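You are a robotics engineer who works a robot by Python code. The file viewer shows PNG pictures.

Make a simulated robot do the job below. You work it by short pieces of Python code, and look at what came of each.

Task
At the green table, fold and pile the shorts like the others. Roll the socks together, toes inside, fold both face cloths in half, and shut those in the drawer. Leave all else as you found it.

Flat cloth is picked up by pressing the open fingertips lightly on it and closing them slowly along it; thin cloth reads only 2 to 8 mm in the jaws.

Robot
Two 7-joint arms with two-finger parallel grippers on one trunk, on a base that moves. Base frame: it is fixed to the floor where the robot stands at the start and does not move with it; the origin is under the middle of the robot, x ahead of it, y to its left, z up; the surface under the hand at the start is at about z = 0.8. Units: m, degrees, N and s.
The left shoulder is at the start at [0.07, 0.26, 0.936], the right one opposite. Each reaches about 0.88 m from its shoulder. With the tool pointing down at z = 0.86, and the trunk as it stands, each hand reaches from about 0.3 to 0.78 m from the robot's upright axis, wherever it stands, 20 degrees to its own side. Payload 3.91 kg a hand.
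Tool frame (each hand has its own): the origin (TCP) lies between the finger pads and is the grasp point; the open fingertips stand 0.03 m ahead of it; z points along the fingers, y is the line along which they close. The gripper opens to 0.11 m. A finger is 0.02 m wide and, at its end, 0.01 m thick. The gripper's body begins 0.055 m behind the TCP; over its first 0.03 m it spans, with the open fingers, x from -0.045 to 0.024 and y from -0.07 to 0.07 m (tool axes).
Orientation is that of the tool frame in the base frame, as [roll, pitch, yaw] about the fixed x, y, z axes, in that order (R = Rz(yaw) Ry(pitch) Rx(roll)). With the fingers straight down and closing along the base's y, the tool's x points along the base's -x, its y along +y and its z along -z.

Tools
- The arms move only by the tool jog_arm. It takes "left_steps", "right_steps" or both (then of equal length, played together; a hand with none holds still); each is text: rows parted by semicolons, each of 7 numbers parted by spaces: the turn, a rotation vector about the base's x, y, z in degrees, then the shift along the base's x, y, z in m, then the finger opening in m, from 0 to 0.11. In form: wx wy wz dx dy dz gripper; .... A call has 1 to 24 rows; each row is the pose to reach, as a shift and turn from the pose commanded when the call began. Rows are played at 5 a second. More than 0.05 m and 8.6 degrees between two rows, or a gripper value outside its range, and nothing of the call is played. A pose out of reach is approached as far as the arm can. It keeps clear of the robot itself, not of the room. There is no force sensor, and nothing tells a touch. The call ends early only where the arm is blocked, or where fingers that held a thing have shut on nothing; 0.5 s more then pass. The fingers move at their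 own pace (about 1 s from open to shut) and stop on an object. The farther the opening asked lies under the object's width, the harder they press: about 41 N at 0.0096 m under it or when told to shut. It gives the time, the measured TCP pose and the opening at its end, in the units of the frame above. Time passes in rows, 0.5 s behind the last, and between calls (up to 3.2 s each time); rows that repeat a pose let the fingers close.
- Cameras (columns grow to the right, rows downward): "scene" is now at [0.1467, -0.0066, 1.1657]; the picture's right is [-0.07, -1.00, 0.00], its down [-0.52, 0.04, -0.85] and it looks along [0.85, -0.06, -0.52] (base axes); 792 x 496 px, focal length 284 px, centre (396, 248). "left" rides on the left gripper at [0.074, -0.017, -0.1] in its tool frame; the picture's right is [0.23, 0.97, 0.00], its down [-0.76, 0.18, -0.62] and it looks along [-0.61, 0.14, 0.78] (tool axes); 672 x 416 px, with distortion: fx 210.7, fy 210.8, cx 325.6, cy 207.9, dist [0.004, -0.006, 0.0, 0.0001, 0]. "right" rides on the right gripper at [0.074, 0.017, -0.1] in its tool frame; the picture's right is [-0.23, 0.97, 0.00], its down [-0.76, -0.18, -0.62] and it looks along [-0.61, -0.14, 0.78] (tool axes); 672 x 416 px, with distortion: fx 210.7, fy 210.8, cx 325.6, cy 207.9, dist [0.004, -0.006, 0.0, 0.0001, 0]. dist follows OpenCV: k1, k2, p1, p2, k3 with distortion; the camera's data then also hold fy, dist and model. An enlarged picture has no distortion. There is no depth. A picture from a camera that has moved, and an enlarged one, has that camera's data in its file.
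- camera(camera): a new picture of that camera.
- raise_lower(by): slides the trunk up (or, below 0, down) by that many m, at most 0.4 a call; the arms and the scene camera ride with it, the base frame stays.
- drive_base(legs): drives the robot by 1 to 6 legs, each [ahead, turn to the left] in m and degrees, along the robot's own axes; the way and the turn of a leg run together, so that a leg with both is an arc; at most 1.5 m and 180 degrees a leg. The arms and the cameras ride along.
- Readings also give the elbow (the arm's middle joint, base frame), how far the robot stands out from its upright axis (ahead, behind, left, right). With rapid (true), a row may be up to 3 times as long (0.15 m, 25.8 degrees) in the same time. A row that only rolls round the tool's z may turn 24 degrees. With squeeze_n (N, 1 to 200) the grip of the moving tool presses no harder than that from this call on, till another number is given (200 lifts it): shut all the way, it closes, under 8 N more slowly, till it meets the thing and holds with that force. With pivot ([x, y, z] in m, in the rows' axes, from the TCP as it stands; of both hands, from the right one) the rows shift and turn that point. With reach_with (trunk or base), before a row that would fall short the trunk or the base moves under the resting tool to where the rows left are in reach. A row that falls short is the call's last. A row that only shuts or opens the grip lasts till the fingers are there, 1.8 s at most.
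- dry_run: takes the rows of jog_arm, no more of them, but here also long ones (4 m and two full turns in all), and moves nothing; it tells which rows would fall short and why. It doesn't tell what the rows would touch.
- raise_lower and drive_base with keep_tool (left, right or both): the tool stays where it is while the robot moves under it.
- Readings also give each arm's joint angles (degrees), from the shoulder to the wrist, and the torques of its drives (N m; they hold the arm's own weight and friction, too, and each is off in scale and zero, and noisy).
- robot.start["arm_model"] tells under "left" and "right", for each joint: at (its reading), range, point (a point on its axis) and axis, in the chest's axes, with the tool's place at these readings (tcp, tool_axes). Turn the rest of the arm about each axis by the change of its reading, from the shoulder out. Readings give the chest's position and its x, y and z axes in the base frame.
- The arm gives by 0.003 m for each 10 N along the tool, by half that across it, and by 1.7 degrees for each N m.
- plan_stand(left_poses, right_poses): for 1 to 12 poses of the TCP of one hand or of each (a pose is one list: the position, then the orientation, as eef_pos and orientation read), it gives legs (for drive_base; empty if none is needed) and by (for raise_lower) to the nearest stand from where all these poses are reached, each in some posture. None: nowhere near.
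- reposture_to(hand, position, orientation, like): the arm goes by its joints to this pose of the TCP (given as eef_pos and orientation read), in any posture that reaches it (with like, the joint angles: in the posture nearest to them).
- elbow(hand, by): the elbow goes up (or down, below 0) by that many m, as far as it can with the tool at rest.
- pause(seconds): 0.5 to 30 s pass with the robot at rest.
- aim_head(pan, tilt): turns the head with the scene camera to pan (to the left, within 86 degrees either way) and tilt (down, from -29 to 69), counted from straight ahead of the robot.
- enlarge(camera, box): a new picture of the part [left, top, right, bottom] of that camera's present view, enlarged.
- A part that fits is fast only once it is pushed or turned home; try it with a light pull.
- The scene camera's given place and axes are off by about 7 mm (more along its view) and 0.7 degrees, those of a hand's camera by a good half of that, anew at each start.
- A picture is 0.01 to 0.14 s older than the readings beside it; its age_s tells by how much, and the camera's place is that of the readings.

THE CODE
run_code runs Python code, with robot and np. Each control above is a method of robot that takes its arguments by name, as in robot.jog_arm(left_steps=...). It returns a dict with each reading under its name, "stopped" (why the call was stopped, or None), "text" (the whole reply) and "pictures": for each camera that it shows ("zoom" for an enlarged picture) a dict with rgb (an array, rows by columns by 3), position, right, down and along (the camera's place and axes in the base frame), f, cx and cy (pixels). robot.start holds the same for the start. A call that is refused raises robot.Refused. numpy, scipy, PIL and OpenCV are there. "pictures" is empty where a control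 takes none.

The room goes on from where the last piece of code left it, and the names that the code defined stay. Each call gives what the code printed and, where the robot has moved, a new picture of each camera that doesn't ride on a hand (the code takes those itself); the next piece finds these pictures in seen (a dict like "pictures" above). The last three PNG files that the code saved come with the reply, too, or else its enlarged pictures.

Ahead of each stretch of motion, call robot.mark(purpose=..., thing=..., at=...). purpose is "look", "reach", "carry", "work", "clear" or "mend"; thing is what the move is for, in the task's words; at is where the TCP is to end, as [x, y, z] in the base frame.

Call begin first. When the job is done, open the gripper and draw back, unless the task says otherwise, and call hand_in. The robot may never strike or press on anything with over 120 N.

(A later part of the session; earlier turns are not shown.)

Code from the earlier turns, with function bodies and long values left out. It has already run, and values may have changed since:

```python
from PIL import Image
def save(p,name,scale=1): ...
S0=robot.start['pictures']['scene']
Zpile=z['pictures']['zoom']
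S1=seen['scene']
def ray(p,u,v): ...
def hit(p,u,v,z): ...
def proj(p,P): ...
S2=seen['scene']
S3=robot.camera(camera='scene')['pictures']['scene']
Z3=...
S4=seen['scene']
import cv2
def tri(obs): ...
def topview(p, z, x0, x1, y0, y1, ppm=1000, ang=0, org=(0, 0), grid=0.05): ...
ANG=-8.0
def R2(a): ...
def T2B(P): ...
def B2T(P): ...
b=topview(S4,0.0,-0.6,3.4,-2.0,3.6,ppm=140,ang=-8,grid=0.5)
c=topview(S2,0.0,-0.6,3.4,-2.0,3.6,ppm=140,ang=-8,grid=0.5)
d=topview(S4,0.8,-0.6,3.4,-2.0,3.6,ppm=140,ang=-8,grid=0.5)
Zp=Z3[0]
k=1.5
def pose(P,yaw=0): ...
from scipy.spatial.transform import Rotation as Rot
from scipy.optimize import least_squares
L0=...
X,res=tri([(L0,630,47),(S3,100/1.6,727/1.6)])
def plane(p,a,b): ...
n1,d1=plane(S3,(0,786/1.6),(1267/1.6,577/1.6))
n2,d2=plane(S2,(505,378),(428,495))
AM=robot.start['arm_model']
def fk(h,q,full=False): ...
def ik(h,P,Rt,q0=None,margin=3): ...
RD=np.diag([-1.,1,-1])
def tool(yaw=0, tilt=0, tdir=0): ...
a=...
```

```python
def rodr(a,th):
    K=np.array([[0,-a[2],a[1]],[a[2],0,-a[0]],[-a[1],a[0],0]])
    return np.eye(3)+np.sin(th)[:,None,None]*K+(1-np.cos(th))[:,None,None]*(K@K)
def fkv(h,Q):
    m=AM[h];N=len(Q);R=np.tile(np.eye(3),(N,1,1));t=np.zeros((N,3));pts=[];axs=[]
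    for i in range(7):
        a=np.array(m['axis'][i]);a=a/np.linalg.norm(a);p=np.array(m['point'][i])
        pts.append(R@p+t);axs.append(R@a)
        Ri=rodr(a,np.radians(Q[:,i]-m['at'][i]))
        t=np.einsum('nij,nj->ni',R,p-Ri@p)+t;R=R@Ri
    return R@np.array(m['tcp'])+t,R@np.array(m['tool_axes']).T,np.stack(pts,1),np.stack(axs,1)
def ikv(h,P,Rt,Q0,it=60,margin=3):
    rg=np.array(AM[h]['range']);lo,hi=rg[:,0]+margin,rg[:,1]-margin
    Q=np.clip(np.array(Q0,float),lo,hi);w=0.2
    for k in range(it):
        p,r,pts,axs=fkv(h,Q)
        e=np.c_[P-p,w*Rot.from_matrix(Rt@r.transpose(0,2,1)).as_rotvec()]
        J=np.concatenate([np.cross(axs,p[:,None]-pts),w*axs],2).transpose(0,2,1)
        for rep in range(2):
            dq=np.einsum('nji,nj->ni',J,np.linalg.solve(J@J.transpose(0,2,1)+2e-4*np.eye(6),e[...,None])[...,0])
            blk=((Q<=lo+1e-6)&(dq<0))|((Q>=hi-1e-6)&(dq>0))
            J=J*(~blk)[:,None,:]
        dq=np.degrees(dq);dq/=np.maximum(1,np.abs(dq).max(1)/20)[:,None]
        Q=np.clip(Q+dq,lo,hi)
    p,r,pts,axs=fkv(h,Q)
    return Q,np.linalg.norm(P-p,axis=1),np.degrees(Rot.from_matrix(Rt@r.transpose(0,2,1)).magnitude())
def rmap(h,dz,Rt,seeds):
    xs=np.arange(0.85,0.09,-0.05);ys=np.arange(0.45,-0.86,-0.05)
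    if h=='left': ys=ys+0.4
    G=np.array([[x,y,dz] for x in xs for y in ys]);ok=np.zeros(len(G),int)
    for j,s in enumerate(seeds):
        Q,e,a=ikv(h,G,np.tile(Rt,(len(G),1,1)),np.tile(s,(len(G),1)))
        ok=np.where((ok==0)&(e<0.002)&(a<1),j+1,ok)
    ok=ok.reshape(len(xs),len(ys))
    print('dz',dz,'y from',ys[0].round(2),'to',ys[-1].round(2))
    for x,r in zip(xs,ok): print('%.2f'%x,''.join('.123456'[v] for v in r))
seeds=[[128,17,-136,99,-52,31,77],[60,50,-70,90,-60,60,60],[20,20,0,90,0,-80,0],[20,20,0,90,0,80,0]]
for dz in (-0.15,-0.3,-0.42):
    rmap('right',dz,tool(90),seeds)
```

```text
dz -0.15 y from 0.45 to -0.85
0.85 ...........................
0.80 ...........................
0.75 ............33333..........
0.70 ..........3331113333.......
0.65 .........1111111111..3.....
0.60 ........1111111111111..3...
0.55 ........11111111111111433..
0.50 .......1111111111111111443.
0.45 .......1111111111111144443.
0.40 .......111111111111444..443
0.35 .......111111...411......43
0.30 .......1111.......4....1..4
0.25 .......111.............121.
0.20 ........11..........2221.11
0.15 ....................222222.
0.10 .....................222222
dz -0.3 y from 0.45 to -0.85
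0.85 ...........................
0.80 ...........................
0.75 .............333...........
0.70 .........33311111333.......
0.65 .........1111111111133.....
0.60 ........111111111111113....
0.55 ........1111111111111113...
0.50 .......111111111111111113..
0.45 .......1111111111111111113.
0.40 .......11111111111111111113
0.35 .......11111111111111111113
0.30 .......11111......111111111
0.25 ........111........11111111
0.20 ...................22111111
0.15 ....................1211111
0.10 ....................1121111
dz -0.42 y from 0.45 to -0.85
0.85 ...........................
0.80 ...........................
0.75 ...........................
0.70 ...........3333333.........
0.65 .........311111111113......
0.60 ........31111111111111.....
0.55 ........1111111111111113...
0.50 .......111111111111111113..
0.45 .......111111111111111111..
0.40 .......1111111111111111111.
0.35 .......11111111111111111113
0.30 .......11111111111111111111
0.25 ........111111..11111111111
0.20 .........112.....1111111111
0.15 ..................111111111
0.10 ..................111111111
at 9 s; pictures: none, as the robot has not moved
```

```python
import itertools,time
def rotx(a): return Rot.from_euler('x',a,degrees=True).as_matrix()
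def chest_T(st,P,Rt):
    Rr=R2(st[2]); return (np.asarray(P)-np.array([st[0],st[1],st[3]]))@Rr, Rr.T@Rt
def feas(h,stands,poses,seedlist):
    Ps=[];Rs=[]
    for st in stands:
        for P,Rt in poses:
            a,b=chest_T(st,P,Rt);Ps.append(a);Rs.append(b)
    Ps=np.array(Ps);Rs=np.array(Rs);best=np.full(len(Ps),9.)
    for s in seedlist:
        Q,e,a=ikv(h,Ps,Rs,np.tile(s,(len(Ps),1)),it=40)
        best=np.minimum(best,e+np.radians(a)*0.2)
    return best.reshape(len(stands),len(poses))
sl=[[128,17,-136,99,-52,31,77],[110,30,-110,60,-60,50,120]]
def foldposes(x,r,tilt,lean,yaw):
    out=[]
    for ph,l in ((0,0),(60,lean*.3),(120,lean*.7),(180,lean)):
        P=[x,-0.40-r*np.cos(np.radians(ph)),0.83+0.65*r*np.sin(np.radians(ph))]
        out.append((P,rotx(-l)@tool(yaw,tilt,180)))
    return out
stands=[(1.265,y,th,z) for y in np.arange(-0.7,0.01,0.1) for th in (130,145,160,180,200,215,230) for z in (1.1,)]
for tilt in (0,20,30):
  for far,near in (('right','left'),('left','right')):
    ef=np.min([feas(far,stands,foldposes(0.495,0.18,tilt,30,yw),sl).max(1) for yw in (180,0)],0)
    en=np.min([feas(near,stands,foldposes(0.925,0.30,0,30,yw),sl).max(1) for yw in (180,0)],0)
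    o=np.argsort(ef+en)[:5]
    print(tilt,far,[(np.round(stands[i][1:3],2).tolist(),round(ef[i],3),round(en[i],3)) for i in o])
```

```text
0 right [([-0.3, 230.0], np.float64(0.021), np.float64(0.333)), ([-0.1, 230.0], np.float64(0.142), np.float64(0.264)), ([-0.1, 215.0], np.float64(0.213), np.float64(0.194)), ([-0.4, 230.0], np.float64(0.003), np.float64(0.406)), ([-0.1, 200.0], np.float64(0.289), np.float64(0.123))]
0 left [([-0.7, 145.0], np.float64(0.3), np.float64(0.079)), ([-0.7, 160.0], np.float64(0.381), np.float64(0.004)), ([-0.4, 130.0], np.float64(0.053), np.float64(0.334)), ([-0.6, 160.0], np.float64(0.295), np.float64(0.097)), ([-0.7, 130.0], np.float64(0.237), np.float64(0.161))]
20 right [([-0.3, 230.0], np.float64(0.0), np.float64(0.333)), ([-0.1, 230.0], np.float64(0.103), np.float64(0.264)), ([-0.1, 215.0], np.float64(0.174), np.float64(0.194)), ([-0.2, 215.0], np.float64(0.093), np.float64(0.28)), ([-0.0, 230.0], np.float64(0.194), np.float64(0.181))]
20 left [([-0.5, 180.0], np.float64(0.278), np.float64(0.065)), ([-0.4, 180.0], np.float64(0.191), np.float64(0.156)), ([-0.7, 160.0], np.float64(0.35), np.float64(0.004)), ([-0.7, 145.0], np.float64(0.281), np.float64(0.079)), ([-0.6, 160.0], np.float64(0.263), np.float64(0.097))]
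30 right [([-0.3, 230.0], np.float64(0.0), np.float64(0.333)), ([-0.1, 230.0], np.float64(0.088), np.float64(0.264)), ([-0.1, 215.0], np.float64(0.158), np.float64(0.194)), ([-0.2, 215.0], np.float64(0.075), np.float64(0.28)), ([-0.0, 230.0], np.float64(0.176), np.float64(0.181))]
30 left [([-0.5, 160.0], np.float64(0.113), np.float64(0.183)), ([-0.6, 160.0], np.float64(0.208), np.float64(0.097)), ([-0.5, 180.0], np.float64(0.25), np.float64(0.065)), ([-0.4, 180.0], np.float64(0.162), np.float64(0.156)), ([-0.6, 130.0], np.float64(0.102), np.float64(0.232))]
at 9 s; pictures: none, as the robot has not moved
```

```python
# quick reach model: wrist centre 0.19 behind the TCP; use full IK with position-only + tilt cone by sampling
def cands(maxtilt,yaws=(0,180)):
    out=[]
    for yw in yaws:
        out.append((0,tool(yw)))
        for t in (20,35,50):
            if t<=maxtilt:
                for td in range(0,360,45): out.append((t,tool(yw,t,td)))
    return out
# table of least tilt for the right hand over local (x,y) at dz=-0.28 (yaw free, as joint 7 is wide)
xs=np.arange(0.0,0.95,0.025);ys=np.arange(-1.05,0.45,0.025)
def least_tilt(dz):
    G=np.array([[x,y,dz] for x in xs for y in ys]);best=np.full(len(G),99.)
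    old=AM['right']['range'][6][:];AM['right']['range'][6]=[-900,900]
    for t,tds in ((0,[0]),(15,range(0,360,45)),(30,range(0,360,45)),(45,range(0,360,45))):
        for td in tds:
            idx=np.where((best>90)&(np.hypot(G[:,0]-.07,G[:,1]+.26)<0.85))[0]
            Q,e,a=ikv('right',G[idx],np.tile(tool(90,t,td),(len(idx),1,1)),np.tile(sl[0],(len(idx),1)),it=30)
            best[idx[(e<0.002)&(a<1)]]=t
    AM['right']['range'][6]=old
    return best.reshape(len(xs),len(ys))
t0=time.time();LT=least_tilt(-0.25);print(time.time()-t0)
for i in range(len(xs)-1,-1,-2): print('%.2f'%xs[i],''.join({0:'0',15:'1',30:'3',45:'4',99:'.'}[v] for v in LT[i,::-1]))
print('y from',ys[-1])
```

```text
3.737335681915283
0.93 ............................................................
0.88 .........................44444444...........................
0.83 .................4444443333333333344444.....................
0.78 ............4444333333331111111133333333444.................
0.73 ..........4443331111111111111111111111133333444.............
0.68 ........444333111110000000000000000001111113333444..........
0.62 .......443331111000000000000000000000000011111333444........
0.58 ......44433111000000000000000000000000000000111133344.......
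0.53 ......4433111000000000000000000000000000000000111133344.....
0.48 .....443311100000000000000000000000000000000000011133344....
0.43 .....4433111000000000000000000000000000000000000011113344...
0.38 .....44331110000000000000000000000000000111111000011113344..
0.33 .....44333111000000000011111111111000111111111111101113334..
0.28 ......44333111000000111333333333311111111000000011101113334.
0.23 .......44333111100111333444444444333111110000000001111133344
0.18 ........4433331111133344........4433111111100000000000111344
0.12 .........44433333343444..........443311001111100000000011344
0.08 ...........44444344..............443311011011111000000001134
0.03 ........44.4...444...............443313100110111111000011334
y from 0.4249999999999947
at 9 s; pictures: none, as the robot has not moved
```

```python
def lt(h,st,P):
    p=(np.array([P[0]-st[0],P[1]-st[1],0]))@R2(st[2]); x,y=p[0],(p[1] if h=='right' else -p[1])
    i=int(round(x/0.025));j=int(round((y+1.05)/0.025))
    return (LT[i,j] if 0<=i<len(xs) and 0<=j<len(ys) else 99),p[:2]
def side(a,b,p):
    d=b-a;t=np.clip((p-a)@d/(d@d),0,1);n=np.linalg.norm(a+t*d-p)
    return n,(d[0]*(p-a)[1]-d[1]*(p-a)[0]),t
def cost(st,PL,PR):
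    a,l=lt('left',st,PL);b,r=lt('right',st,PR)
    n1,s1,t1=side(np.array([.1,-.3]),r,l);n2,s2,t2=side(np.array([.1,.3]),l,r)
    if (t1<1 and (s1<0 or n1<0.16)) or (t2<1 and (s2>0 or n2<0.16)): return 99
    return max(a,b)
def search(xw,rw,xh,rh,d):
  res=[]
  for nm,x,h0 in (('near',0.285-d,0),('far',1.005+d,180)):
    for asg in (0,1):
      def cfg(ph):
          W=(xw,-0.4-rw*np.cos(np.radians(ph)));H=(xh,-0.4-rh*np.cos(np.radians(ph)))
          return (W,H) if asg==0 else (H,W)
      for y in np.arange(-1.0,0.21,0.05):
        hs=np.arange(h0-75,h0+76,7.5)
        C={ph:np.array([cost((x,y,h),*cfg(ph)) for h in hs]) for ph in (0,90,180)}
        s=np.maximum(np.maximum(C[0],C[90]),C[180]); i=s.argmin()
        i0=C[0].argmin();i1=C[180].argmin()
        res.append((max(C[0].min(),C[90].min(),C[180].min()),C[0].min(),s[i],nm,'L=waist' if asg==0 else 'L=hem',round(y,2),hs[i],hs[i0],hs[i1],C[180].min()))
  res.sort(key=lambda r:(r[0],r[1],r[2]))
  for r in res[:4]: print('  ',[float(v) if not isinstance(v,str) else v for v in r])
for d in (0.27,0.2,0.15):
    for g in ((0.495,0.18,0.925,0.29),(0.55,0.2,0.88,0.285)):
        print(d,g);search(*g,d)
```

```text
0.27 (0.495, 0.18, 0.925, 0.29)
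   [45.0, 15.0, 99.0, 'far', 'L=waist', -0.8, 105.0, 135.0, 105.0, 45.0]
   [45.0, 30.0, 99.0, 'far', 'L=waist', -0.75, 105.0, 157.5, 105.0, 45.0]
   [45.0, 45.0, 99.0, 'far', 'L=hem', -0.05, 105.0, 240.0, 195.0, 30.0]
   [45.0, 45.0, 99.0, 'far', 'L=hem', 0.0, 105.0, 247.5, 210.0, 15.0]
0.27 (0.55, 0.2, 0.88, 0.285)
   [99.0, 0.0, 99.0, 'far', 'L=hem', -0.7, 105.0, 187.5, 105.0, 99.0]
   [99.0, 0.0, 99.0, 'far', 'L=hem', -0.65, 105.0, 187.5, 105.0, 99.0]
   [99.0, 0.0, 99.0, 'far', 'L=hem', -0.6, 105.0, 195.0, 105.0, 99.0]
   [99.0, 0.0, 99.0, 'far', 'L=hem', -0.55, 105.0, 202.5, 105.0, 99.0]
0.2 (0.495, 0.18, 0.925, 0.29)
   [15.0, 15.0, 99.0, 'far', 'L=waist', -0.75, 105.0, 135.0, 112.5, 15.0]
   [15.0, 15.0, 99.0, 'far', 'L=waist', -0.7, 105.0, 157.5, 112.5, 15.0]
   [15.0, 15.0, 99.0, 'far', 'L=hem', -0.1, 105.0, 247.5, 195.0, 15.0]
   [15.0, 15.0, 99.0, 'far', 'L=hem', -0.05, 105.0, 247.5, 195.0, 15.0]
0.2 (0.55, 0.2, 0.88, 0.285)
   [30.0, 0.0, 99.0, 'far', 'L=waist', -0.8, 105.0, 142.5, 112.5, 30.0]
   [30.0, 30.0, 99.0, 'far', 'L=hem', 0.0, 105.0, 247.5, 202.5, 0.0]
   [45.0, 0.0, 99.0, 'far', 'L=waist', -0.85, 105.0, 135.0, 112.5, 45.0]
   [45.0, 15.0, 99.0, 'near', 'L=waist', -0.65, -75.0, 15.0, 60.0, 45.0]
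0.15 (0.495, 0.18, 0.925, 0.29)
   [15.0, 0.0, 30.0, 'far', 'L=waist', -0.75, 127.5, 157.5, 105.0, 15.0]
   [15.0, 15.0, 30.0, 'far', 'L=hem', -0.05, 232.5, 247.5, 202.5, 0.0]
   [15.0, 15.0, 45.0, 'far', 'L=waist', -0.7, 142.5, 150.0, 105.0, 15.0]
   [15.0, 15.0, 45.0, 'far', 'L=hem', -0.1, 210.0, 232.5, 187.5, 15.0]
0.15 (0.55, 0.2, 0.88, 0.285)
   [15.0, 0.0, 99.0, 'far', 'L=waist', -0.75, 105.0, 150.0, 112.5, 15.0]
   [15.0, 15.0, 99.0, 'near', 'L=waist', -0.55, -75.0, 0.0, 60.0, 15.0]
   [15.0, 15.0, 99.0, 'near', 'L=hem', -0.25, -75.0, -60.0, -7.5, 15.0]
   [15.0, 15.0, 99.0, 'far', 'L=hem', -0.05, 105.0, 240.0, 195.0, 0.0]
at 9 s; pictures: none, as the robot has not moved
```

```python
ST=dict(robot.start)
def upd(r):
    global ST
    for k,v in r.items():
        if k not in('pictures',): ST[k]=v
    if r.get('stopped'): print('STOPPED:',r['stopped'])
    return r
def base_T():
    x,y,h=ST['robot x, y, heading']; p=B2T([x,y,0]); return np.array([p[0],p[1],h-ANG])
def simlegs(b,legs):
    b=np.array(b,float);out=[]
    for s,t in legs:
        for k in range(50):
            h=np.radians(b[2]+t/100); b+=[s/50*np.cos(h),s/50*np.sin(h),t/50]
        out.append(b.round(3).copy())
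    return out
legs=[[0,84],[0.40,0],[0.66,-92],[0.52,0],[0.903,-115],[0.10,0]]
print(simlegs(base_T(),legs))
robot.mark(purpose='reach',thing='shorts',at=list(T2B([0.78,-0.3,1.25])))
r=upd(robot.drive_base(legs=legs)); print(r['text'][:1500]); print(base_T())
r=upd(robot.aim_head(pan=-35,tilt=52))
```

```text
[array([-2.00e-03, -0.00e+00,  9.21e+01]), array([-1.70e-02,  3.99e-01,  9.21e+01]), array([0.393, 0.826, 0.1  ]), array([0.913, 0.826, 0.1  ]), array([   1.322,    0.187, -114.9  ]), array([ 1.280e+00,  9.600e-02, -1.149e+02])]
STOPPED: stopped in leg 2: the robot was blocked (the scanner: something stands in the base's way); the commanded pose is now the measured one
time_s: 19.4
left_eef_pos: [-0.1285, 0.8922, 1.2659]
left_orientation: [180.0, -0.1, -98.9]
left_width: 0.11
left_joint angles: [135.6, 19.3, -132.6, 80.9, -74.4, 45.6, 141.4]
left_joint torques: [22.65, -1.32, 4.76, -5.16, 0.03, 0.04, -0.28]
left_elbow: [-0.262, 0.676, 1.532]
right_eef_pos: [0.4187, 0.8162, 1.253]
right_orientation: [-180.0, 0.0, -98.9]
right_width: 0.11
right_joint angles: [133.9, 20.9, -133.9, 79.0, -74.5, 44.3, 138.1]
right_joint torques: [18.81, -1.72, 4.25, -4.88, -0.16, 0.23, -0.07]
right_elbow: [0.468, 0.567, 1.521]
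trunk travel left (down, up): [-0.796, 0.144]
robot x, y, heading: [0.045, 0.2842, 81.0]
stands out: [0.64, 0.28, 0.45, 0.46]
chest position: [0.0448, 0.2839, 1.2858]
chest axes: [[0.1544, 0.988, -0.0001], [-0.988, 0.1544, 0.0], [0.0, 0.0001, 1.0]]
head pan, tilt: [50.0, 28.0]
stopped in leg 2: the robot was blocked (the scanner: something stands in the base's way); the commanded pose is now the measured one
[5.00906780e-03 2.87696975e-01 8.90000000e+01]
at 21 s; pictures: scene
```

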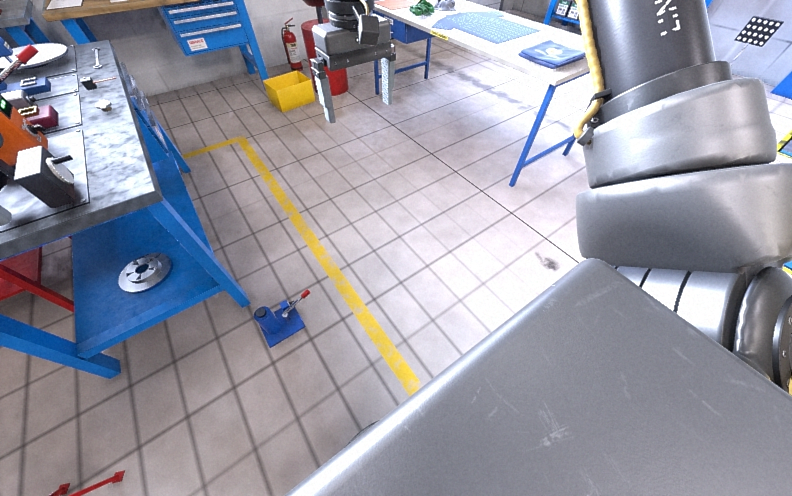

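```python
S5=seen['scene']
for n,uv,z in (('jack',(270,346),0),('jack',(304,326),0),('bench leg',(247,305),0),('bench leg2',(117,375),0),('red',(122,480),0.0),('wtable leg',(511,185),0)):
    print(n,B2T(hit(S5,*uv,z)).round(3))
print('green leg foot',B2T(hit(S3,513/1.6,632/1.6,0)).round(3),B2T(hit(S3,957/1.6,628/1.6,0)).round(3))
for c in ['left','right']:
    save(robot.camera(camera=c)['pictures'][c],c+'.png')
```

```text
jack [-0.183  1.203  0.   ]
jack [0.007 1.201 0.   ]
bench leg [-0.205  1.509  0.   ]
bench leg2 [-0.846  1.504  0.   ]
red [-0.866  1.026  0.   ]
wtable leg [1.86  1.329 0.   ]
green leg foot [0.322 0.359 0.   ] [ 0.333 -0.941  0.   ]
at 21 s; pictures: left.png, right.png
```

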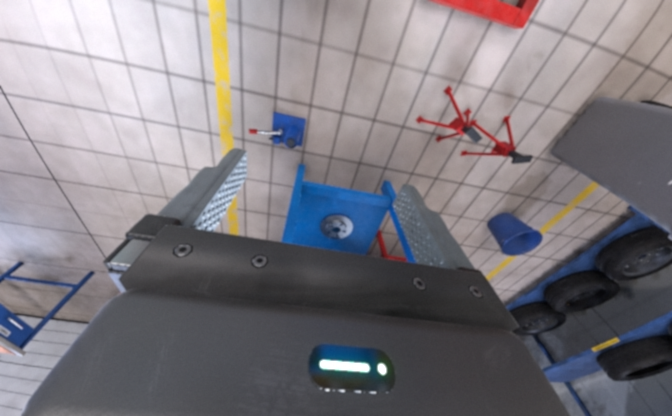

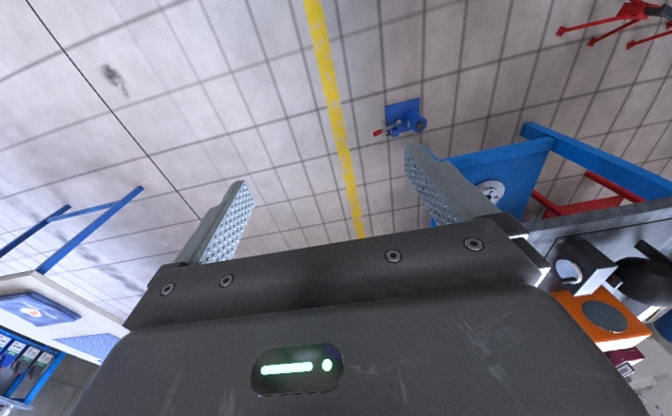

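```python
legs=[[0,24],[0.83,-113],[0.53,0]]
print(simlegs(base_T(),legs))
robot.mark(purpose='reach',thing='shorts',at=list(T2B([0.78,-0.3,1.25])))
r=upd(robot.drive_base(legs=legs)); print(base_T())
```

```text
[array([5.00e-03, 2.88e-01, 1.13e+02]), array([0.392, 0.873, 0.   ]), array([0.922, 0.873, 0.   ])]
STOPPED: stopped in leg 1: the robot was blocked (the scanner: something stands in the base's way); the commanded pose is now the measured one
[5.00906780e-03 2.87696975e-01 8.95000000e+01]
at 24 s; pictures: scene
```

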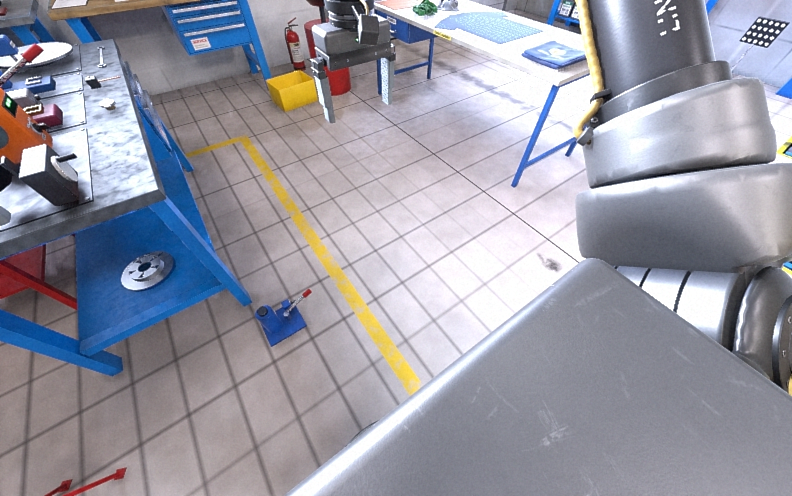

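```python
from scipy.spatial.transform import Slerp
CMD={}
def meas(h): return np.array(ST[h+'_eef_pos']),Rot.from_euler('xyz',ST[h+'_orientation'],degrees=True).as_matrix()
def sync(hs=('left','right')):
    for h in hs:
        P,R=meas(h); CMD[h]=[P,R,CMD[h][2] if h in CMD else 0.11]
sync()
def rows_txt(h,poses):
    P0,R0,_=CMD[h]
    return '; '.join('%.3f %.3f %.3f %.5f %.5f %.5f %.4f'%(*Rot.from_matrix(R@R0.T).as_rotvec(degrees=True),*(P-P0),g) for P,R,g in poses)
def play(L=None,R=None,dry=False,**kw):
    n=len(L if L is not None else R);r=None
    nch=int(np.ceil(n/24));step=int(np.ceil(n/nch))
    if dry:
        idx=np.unique(np.linspace(0,n-1,min(n,24)).round().astype(int))
        a={h+'_steps':rows_txt(h,[X[i] for i in idx]) for h,X in (('left',L),('right',R)) if X is not None}
        return robot.dry_run(**a)['text']
    for i in range(0,n,step):
        a={h+'_steps':rows_txt(h,X[i:i+step]) for h,X in (('left',L),('right',R)) if X is not None}
        r=upd(robot.jog_arm(**a,**kw))
        for h,X in (('left',L),('right',R)):
            if X is not None: CMD[h]=list(X[i:i+step][-1])
        if r.get('stopped'):
            print(r['text'][-600:]); sync([h for h,X in (('left',L),('right',R)) if X is not None]); raise RuntimeError('stopped')
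    return r
def interp(a,b,n):
    sl_=Slerp([0,1],Rot.from_matrix([a[1],b[1]]))
    return [[a[0]+(b[0]-a[0])*t,sl_(t).as_matrix(),a[2]+(b[2]-a[2])*t] for t in np.arange(1,n+1)/n]
def nrows(a,b,v=0.045,w=8.0):
    return max(1,int(np.ceil(max(np.linalg.norm(b[0]-a[0])/v,np.degrees(Rot.from_matrix(b[1]@a[1].T).magnitude())/w)-1e-6)))
def path(L=None,R=None,v=0.045,w=8.0,ns=None):
    # L,R: lists of [P,R,g] (base frame) of equal length
    out={};cur={h:CMD[h] for h in CMD};W={h:X for h,X in (('left',L),('right',R)) if X is not None}
    K=len(next(iter(W.values())))
    for h in W: out[h]=[]
    for k in range(K):
        vv=v[k] if isinstance(v,(list,tuple)) else v
        n=max(nrows(cur[h],W[h][k],vv,w) for h in W)
        if ns and ns[k]: n=max(n,ns[k])
        for h in W: out[h]+=interp(cur[h],W[h][k],n);cur[h]=W[h][k]
    return dict(L=out.get('left'),R=out.get('right'))
def TP(P,yaw=0,tilt=0,tdir=0,g=0.11): return [T2B(P),R2(ANG)@tool(yaw,tilt,tdir),g]
def show():
    for h in ('left','right'):
        P,R=meas(h); print(h,'T',B2T(P).round(4),'err mm',((P-CMD[h][0])*1000).round(1),'w',ST[h+'_width'],'q',ST[h+'_joint angles'])
    print('base',base_T().round(3),'chest z',ST['chest position'][2])
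def cam(c,name=None,scale=1,flip=False):
    p=robot.camera(camera=c)['pictures'][c]
    if name:
        im=Image.fromarray(p['rgb'])
        if scale!=1: im=im.resize((int(im.width*scale),int(im.height*scale)),Image.LANCZOS)
        im.save(name)
    return p
def drive(legs,**kw):
    r=upd(robot.drive_base(legs=legs,**kw)); sync(); return r
P,R,g=CMD['right']
robot.mark(purpose='look',thing='what blocks the base',at=list(P))
play(**path(R=[[P,R2(135)@R,g]],w=23))
show();HR=cam('right','a.png',2)
```

```text
left T [-0.2561  0.8638  1.2657] err mm [ 0.2  0.2 -0.1] w 0.11 q [135.7, 19.3, -132.7, 80.8, -74.4, 45.7, 141.3]
right T [0.2958 0.8693 1.2527] err mm [-0.3  0.2 -0.2] w 0.11 q [136.0, 19.3, -138.9, 80.4, -68.9, 47.0, 5.5]
base [5.00e-03 2.88e-01 8.95e+01] chest z 1.2854
at 25 s; pictures: scene, a.png
```

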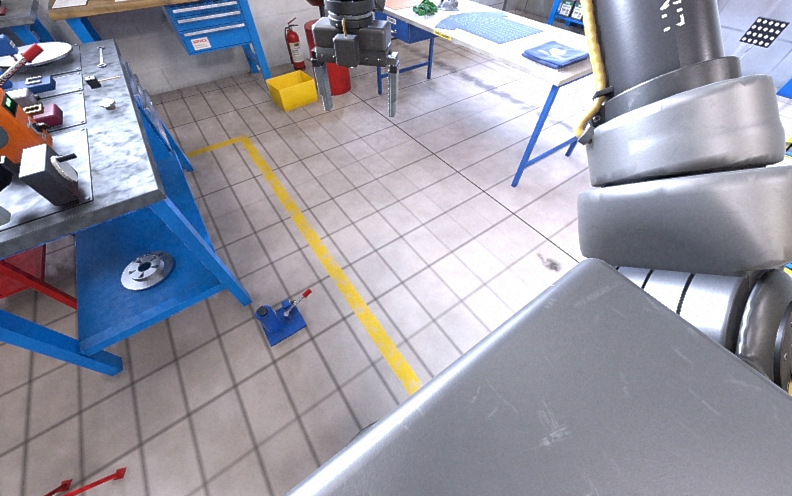

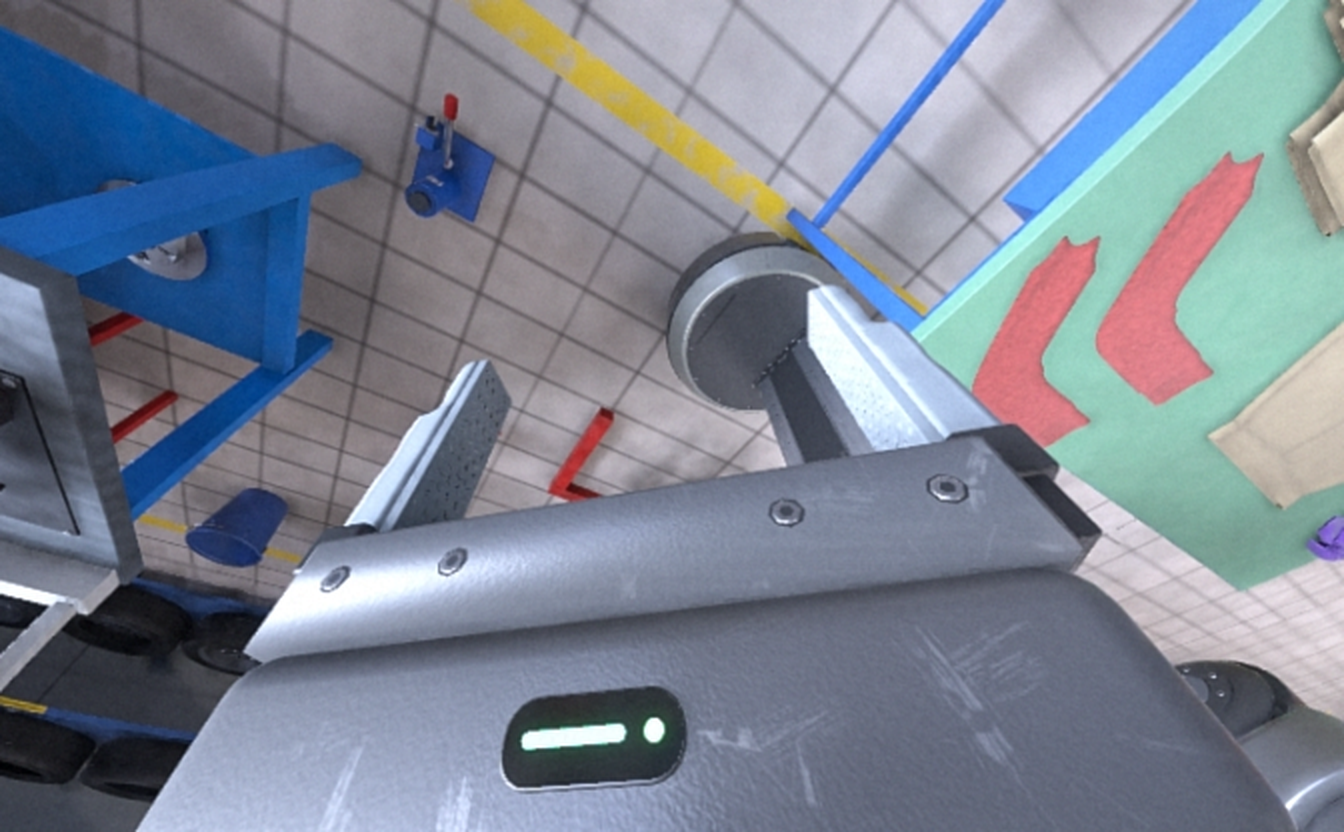

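```python
b=base_T()
def loc(P): 
    return (B2T(P)-[b[0],b[1],0])@R2(b[2])
for z in (0.15,0.2,0.25):
    print(z,'mast foot',[loc(hit(HR,u/2,v/2,z)).round(3) for u,v in ((757,387),(803,338))],'base rim',[np.linalg.norm(loc(hit(HR,u/2,v/2,z))[:2]).round(3) for u,v in ((678,330),(760,250),(720,400))])
for z in (0.5,0.6,0.7,0.8): print('mast edge',z,loc(hit(HR,787/2,465/2,z)).round(3),loc(hit(HR,845/2,455/2,z)).round(3))
print('leg',B2T(hit(HR,792/2,213/2,0)).round(3))
for z in (0.6,0.65,0.7): print('box',z,B2T(hit(HR,1005/2,200/2,z)).round(3),B2T(hit(HR,1195/2,0,z)).round(3))
save(robot.enlarge(camera='right',box=[300,0,672,240])['pictures']['zoom'],'a.png',1.6)
```

```text
0.15 mast foot [array([-0.132,  0.159,  0.15 ]), array([-0.13 , -0.063,  0.15 ])] base rim [np.float64(0.256), np.float64(0.26), np.float64(0.278)]
0.2 mast foot [array([-0.1  ,  0.138,  0.2  ]), array([-0.099, -0.075,  0.2  ])] base rim [np.float64(0.262), np.float64(0.277), np.float64(0.248)]
0.25 mast foot [array([-0.069,  0.117,  0.25 ]), array([-0.067, -0.087,  0.25 ])] base rim [np.float64(0.271), np.float64(0.295), np.float64(0.22)]
mast edge 0.5 [-0.164  0.172  0.5  ] [-0.275  0.057  0.5  ]
mast edge 0.6 [-0.072  0.111  0.6  ] [-0.169  0.009  0.6  ]
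mast edge 0.7 [0.021 0.05  0.7  ] [-0.064 -0.038  0.7  ]
mast edge 0.8 [ 0.113 -0.011  0.8  ] [ 0.042 -0.086  0.8  ]
leg [0.317 0.388 0.   ]
box 0.6 [0.532 0.338 0.6  ] [0.794 0.356 0.6  ]
box 0.65 [0.521 0.376 0.65 ] [0.765 0.393 0.65 ]
box 0.7 [0.509 0.413 0.7  ] [0.737 0.43  0.7  ]
at 25 s; pictures: a.png
```

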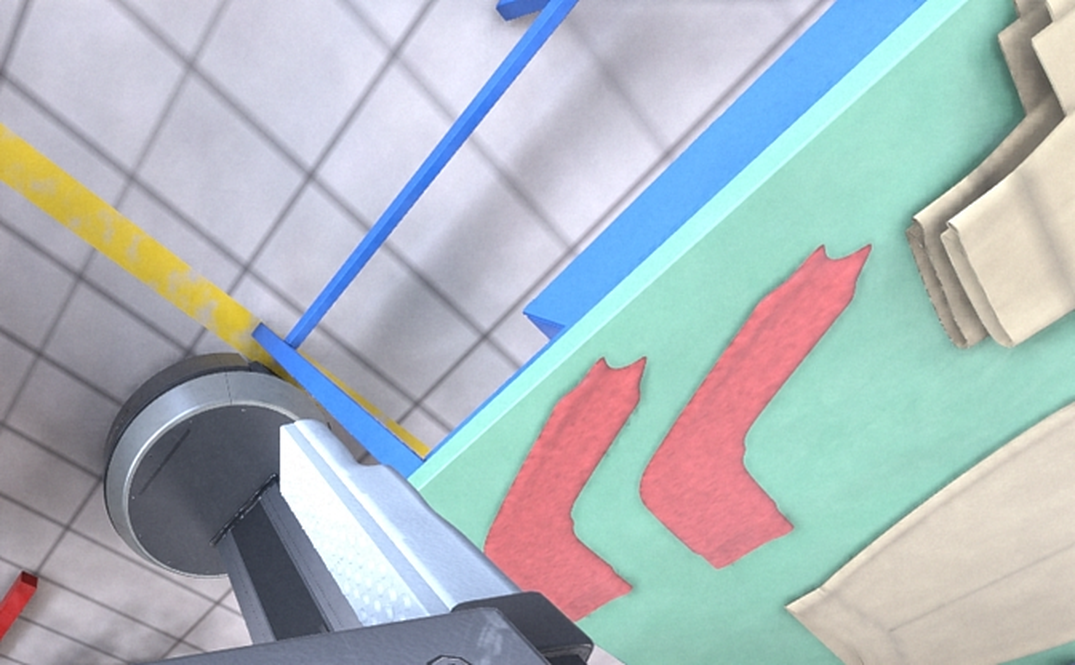

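```python
legs=[[-0.12,0],[0,28],[0.10,0],[0.92,-117],[0.52,0]]
print(simlegs(base_T(),legs))
robot.mark(purpose='mend',thing='way round the table to the shorts',at=list(T2B([1.5,0.6,1.25])))
r=drive(legs); print(base_T())
```

```text
[array([4.00e-03, 1.68e-01, 8.95e+01]), array([4.000e-03, 1.680e-01, 1.175e+02]), array([-4.200e-02,  2.560e-01,  1.175e+02]), array([0.354, 0.915, 0.5  ]), array([0.873, 0.92 , 0.5  ])]
[0.87685645 0.9152419  0.9       ]
at 37 s; pictures: scene
```

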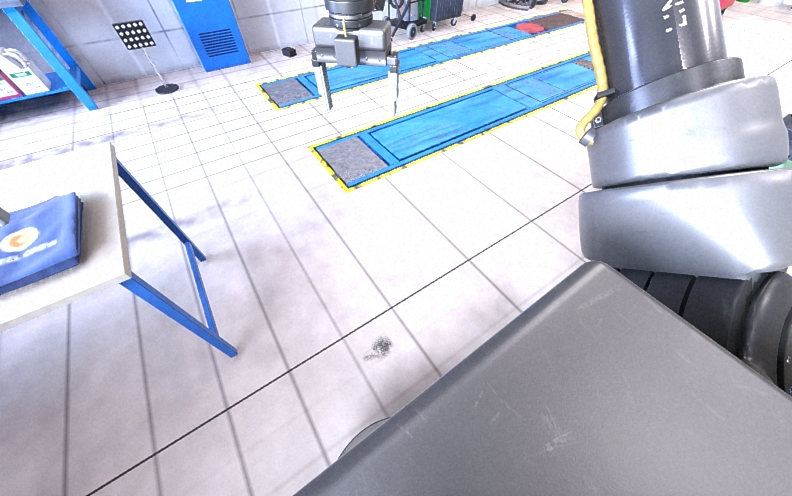

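```python
robot.mark(purpose='reach',thing='shorts',at=list(T2B([0.8,-0.2,1.25])))
r=drive([[0.57,-65]]); print(base_T())
H1=cam('right','a.png',2)
r=drive([[0.45,-51]]); print(base_T())
H2=cam('right','b.png',2)
```

```text
[  1.33324702   0.63250764 -64.7       ]
[   1.32517245    0.1905831  -116.7       ]
at 44 s; pictures: scene, a.png, b.png
```

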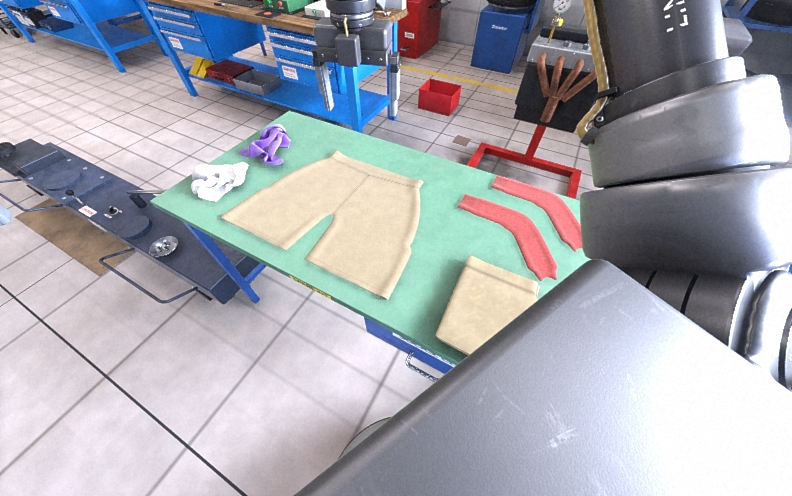

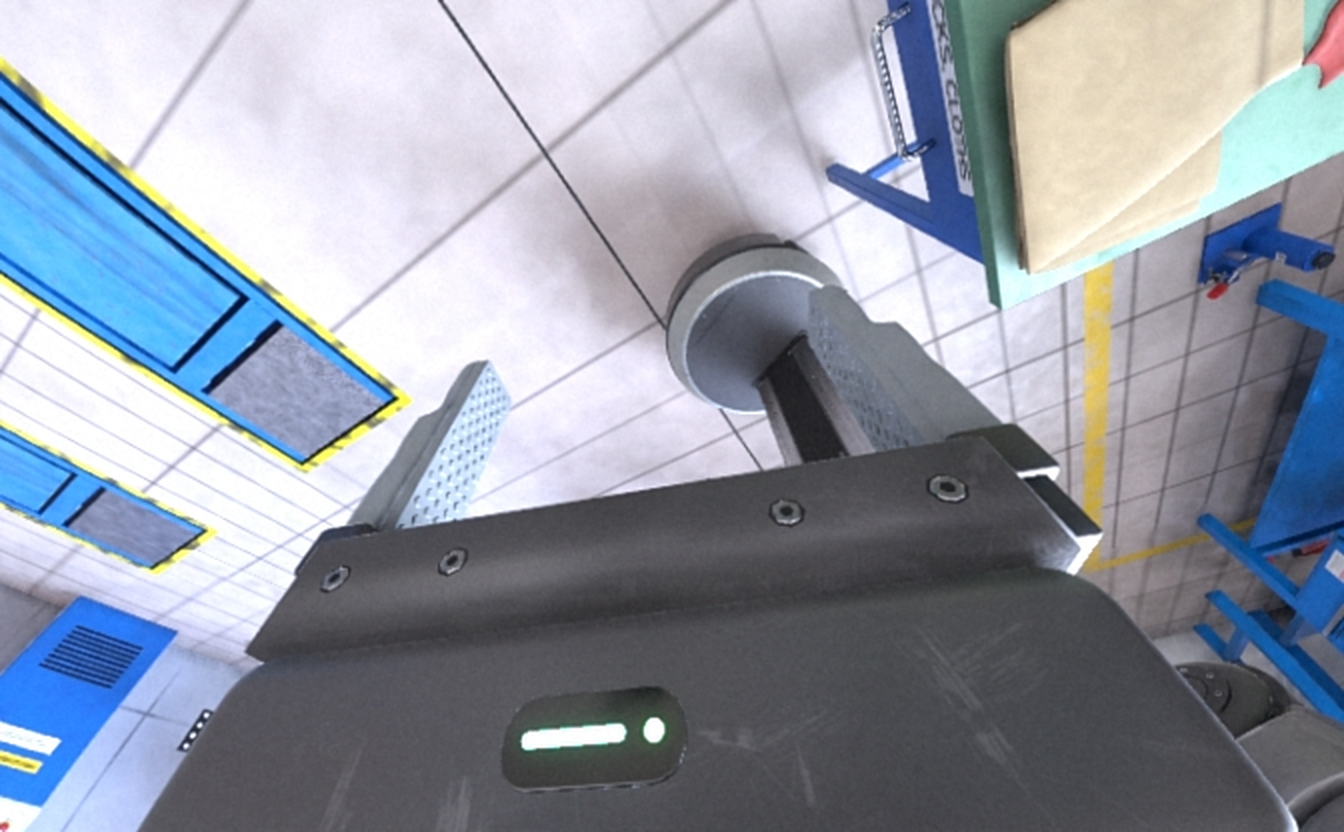

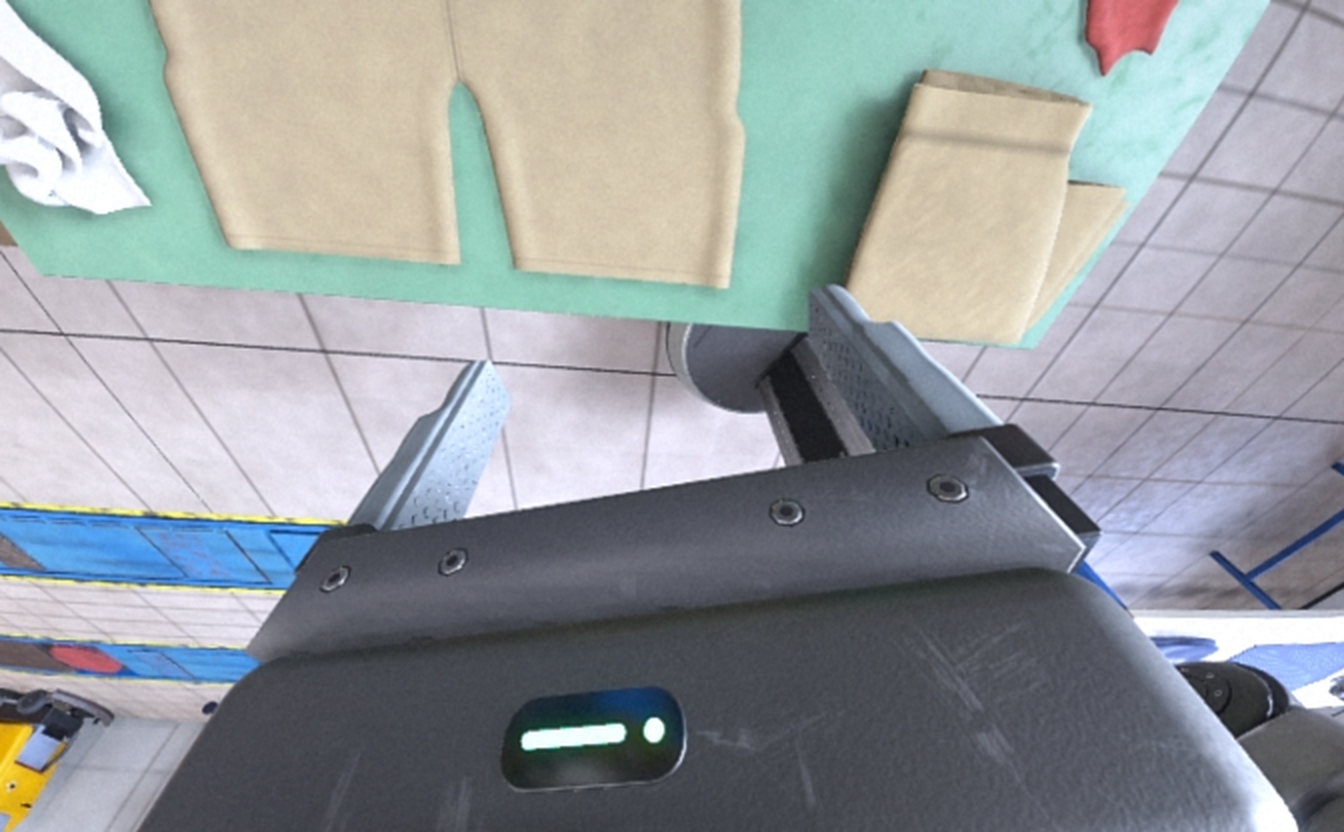

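```python
S6=cam('scene')
def zoom(c,box,name=None,scale=1):
    p=robot.enlarge(camera=c,box=box)['pictures']['zoom']
    if name: save(p,name,scale)
    return p
Z6a=zoom('scene',[160,110,320,210],'a.png',1.5)
Z6b=zoom('scene',[270,255,470,385],'b.png',1.5)
Image.fromarray(np.vstack([topview(p,0.8,0.22,1.08,-1.05,0.45,ppm=800,ang=-8) for p in (S6,H2)])).save('c.png')
```

```text
at 44 s; pictures: a.png, b.png, c.png
```

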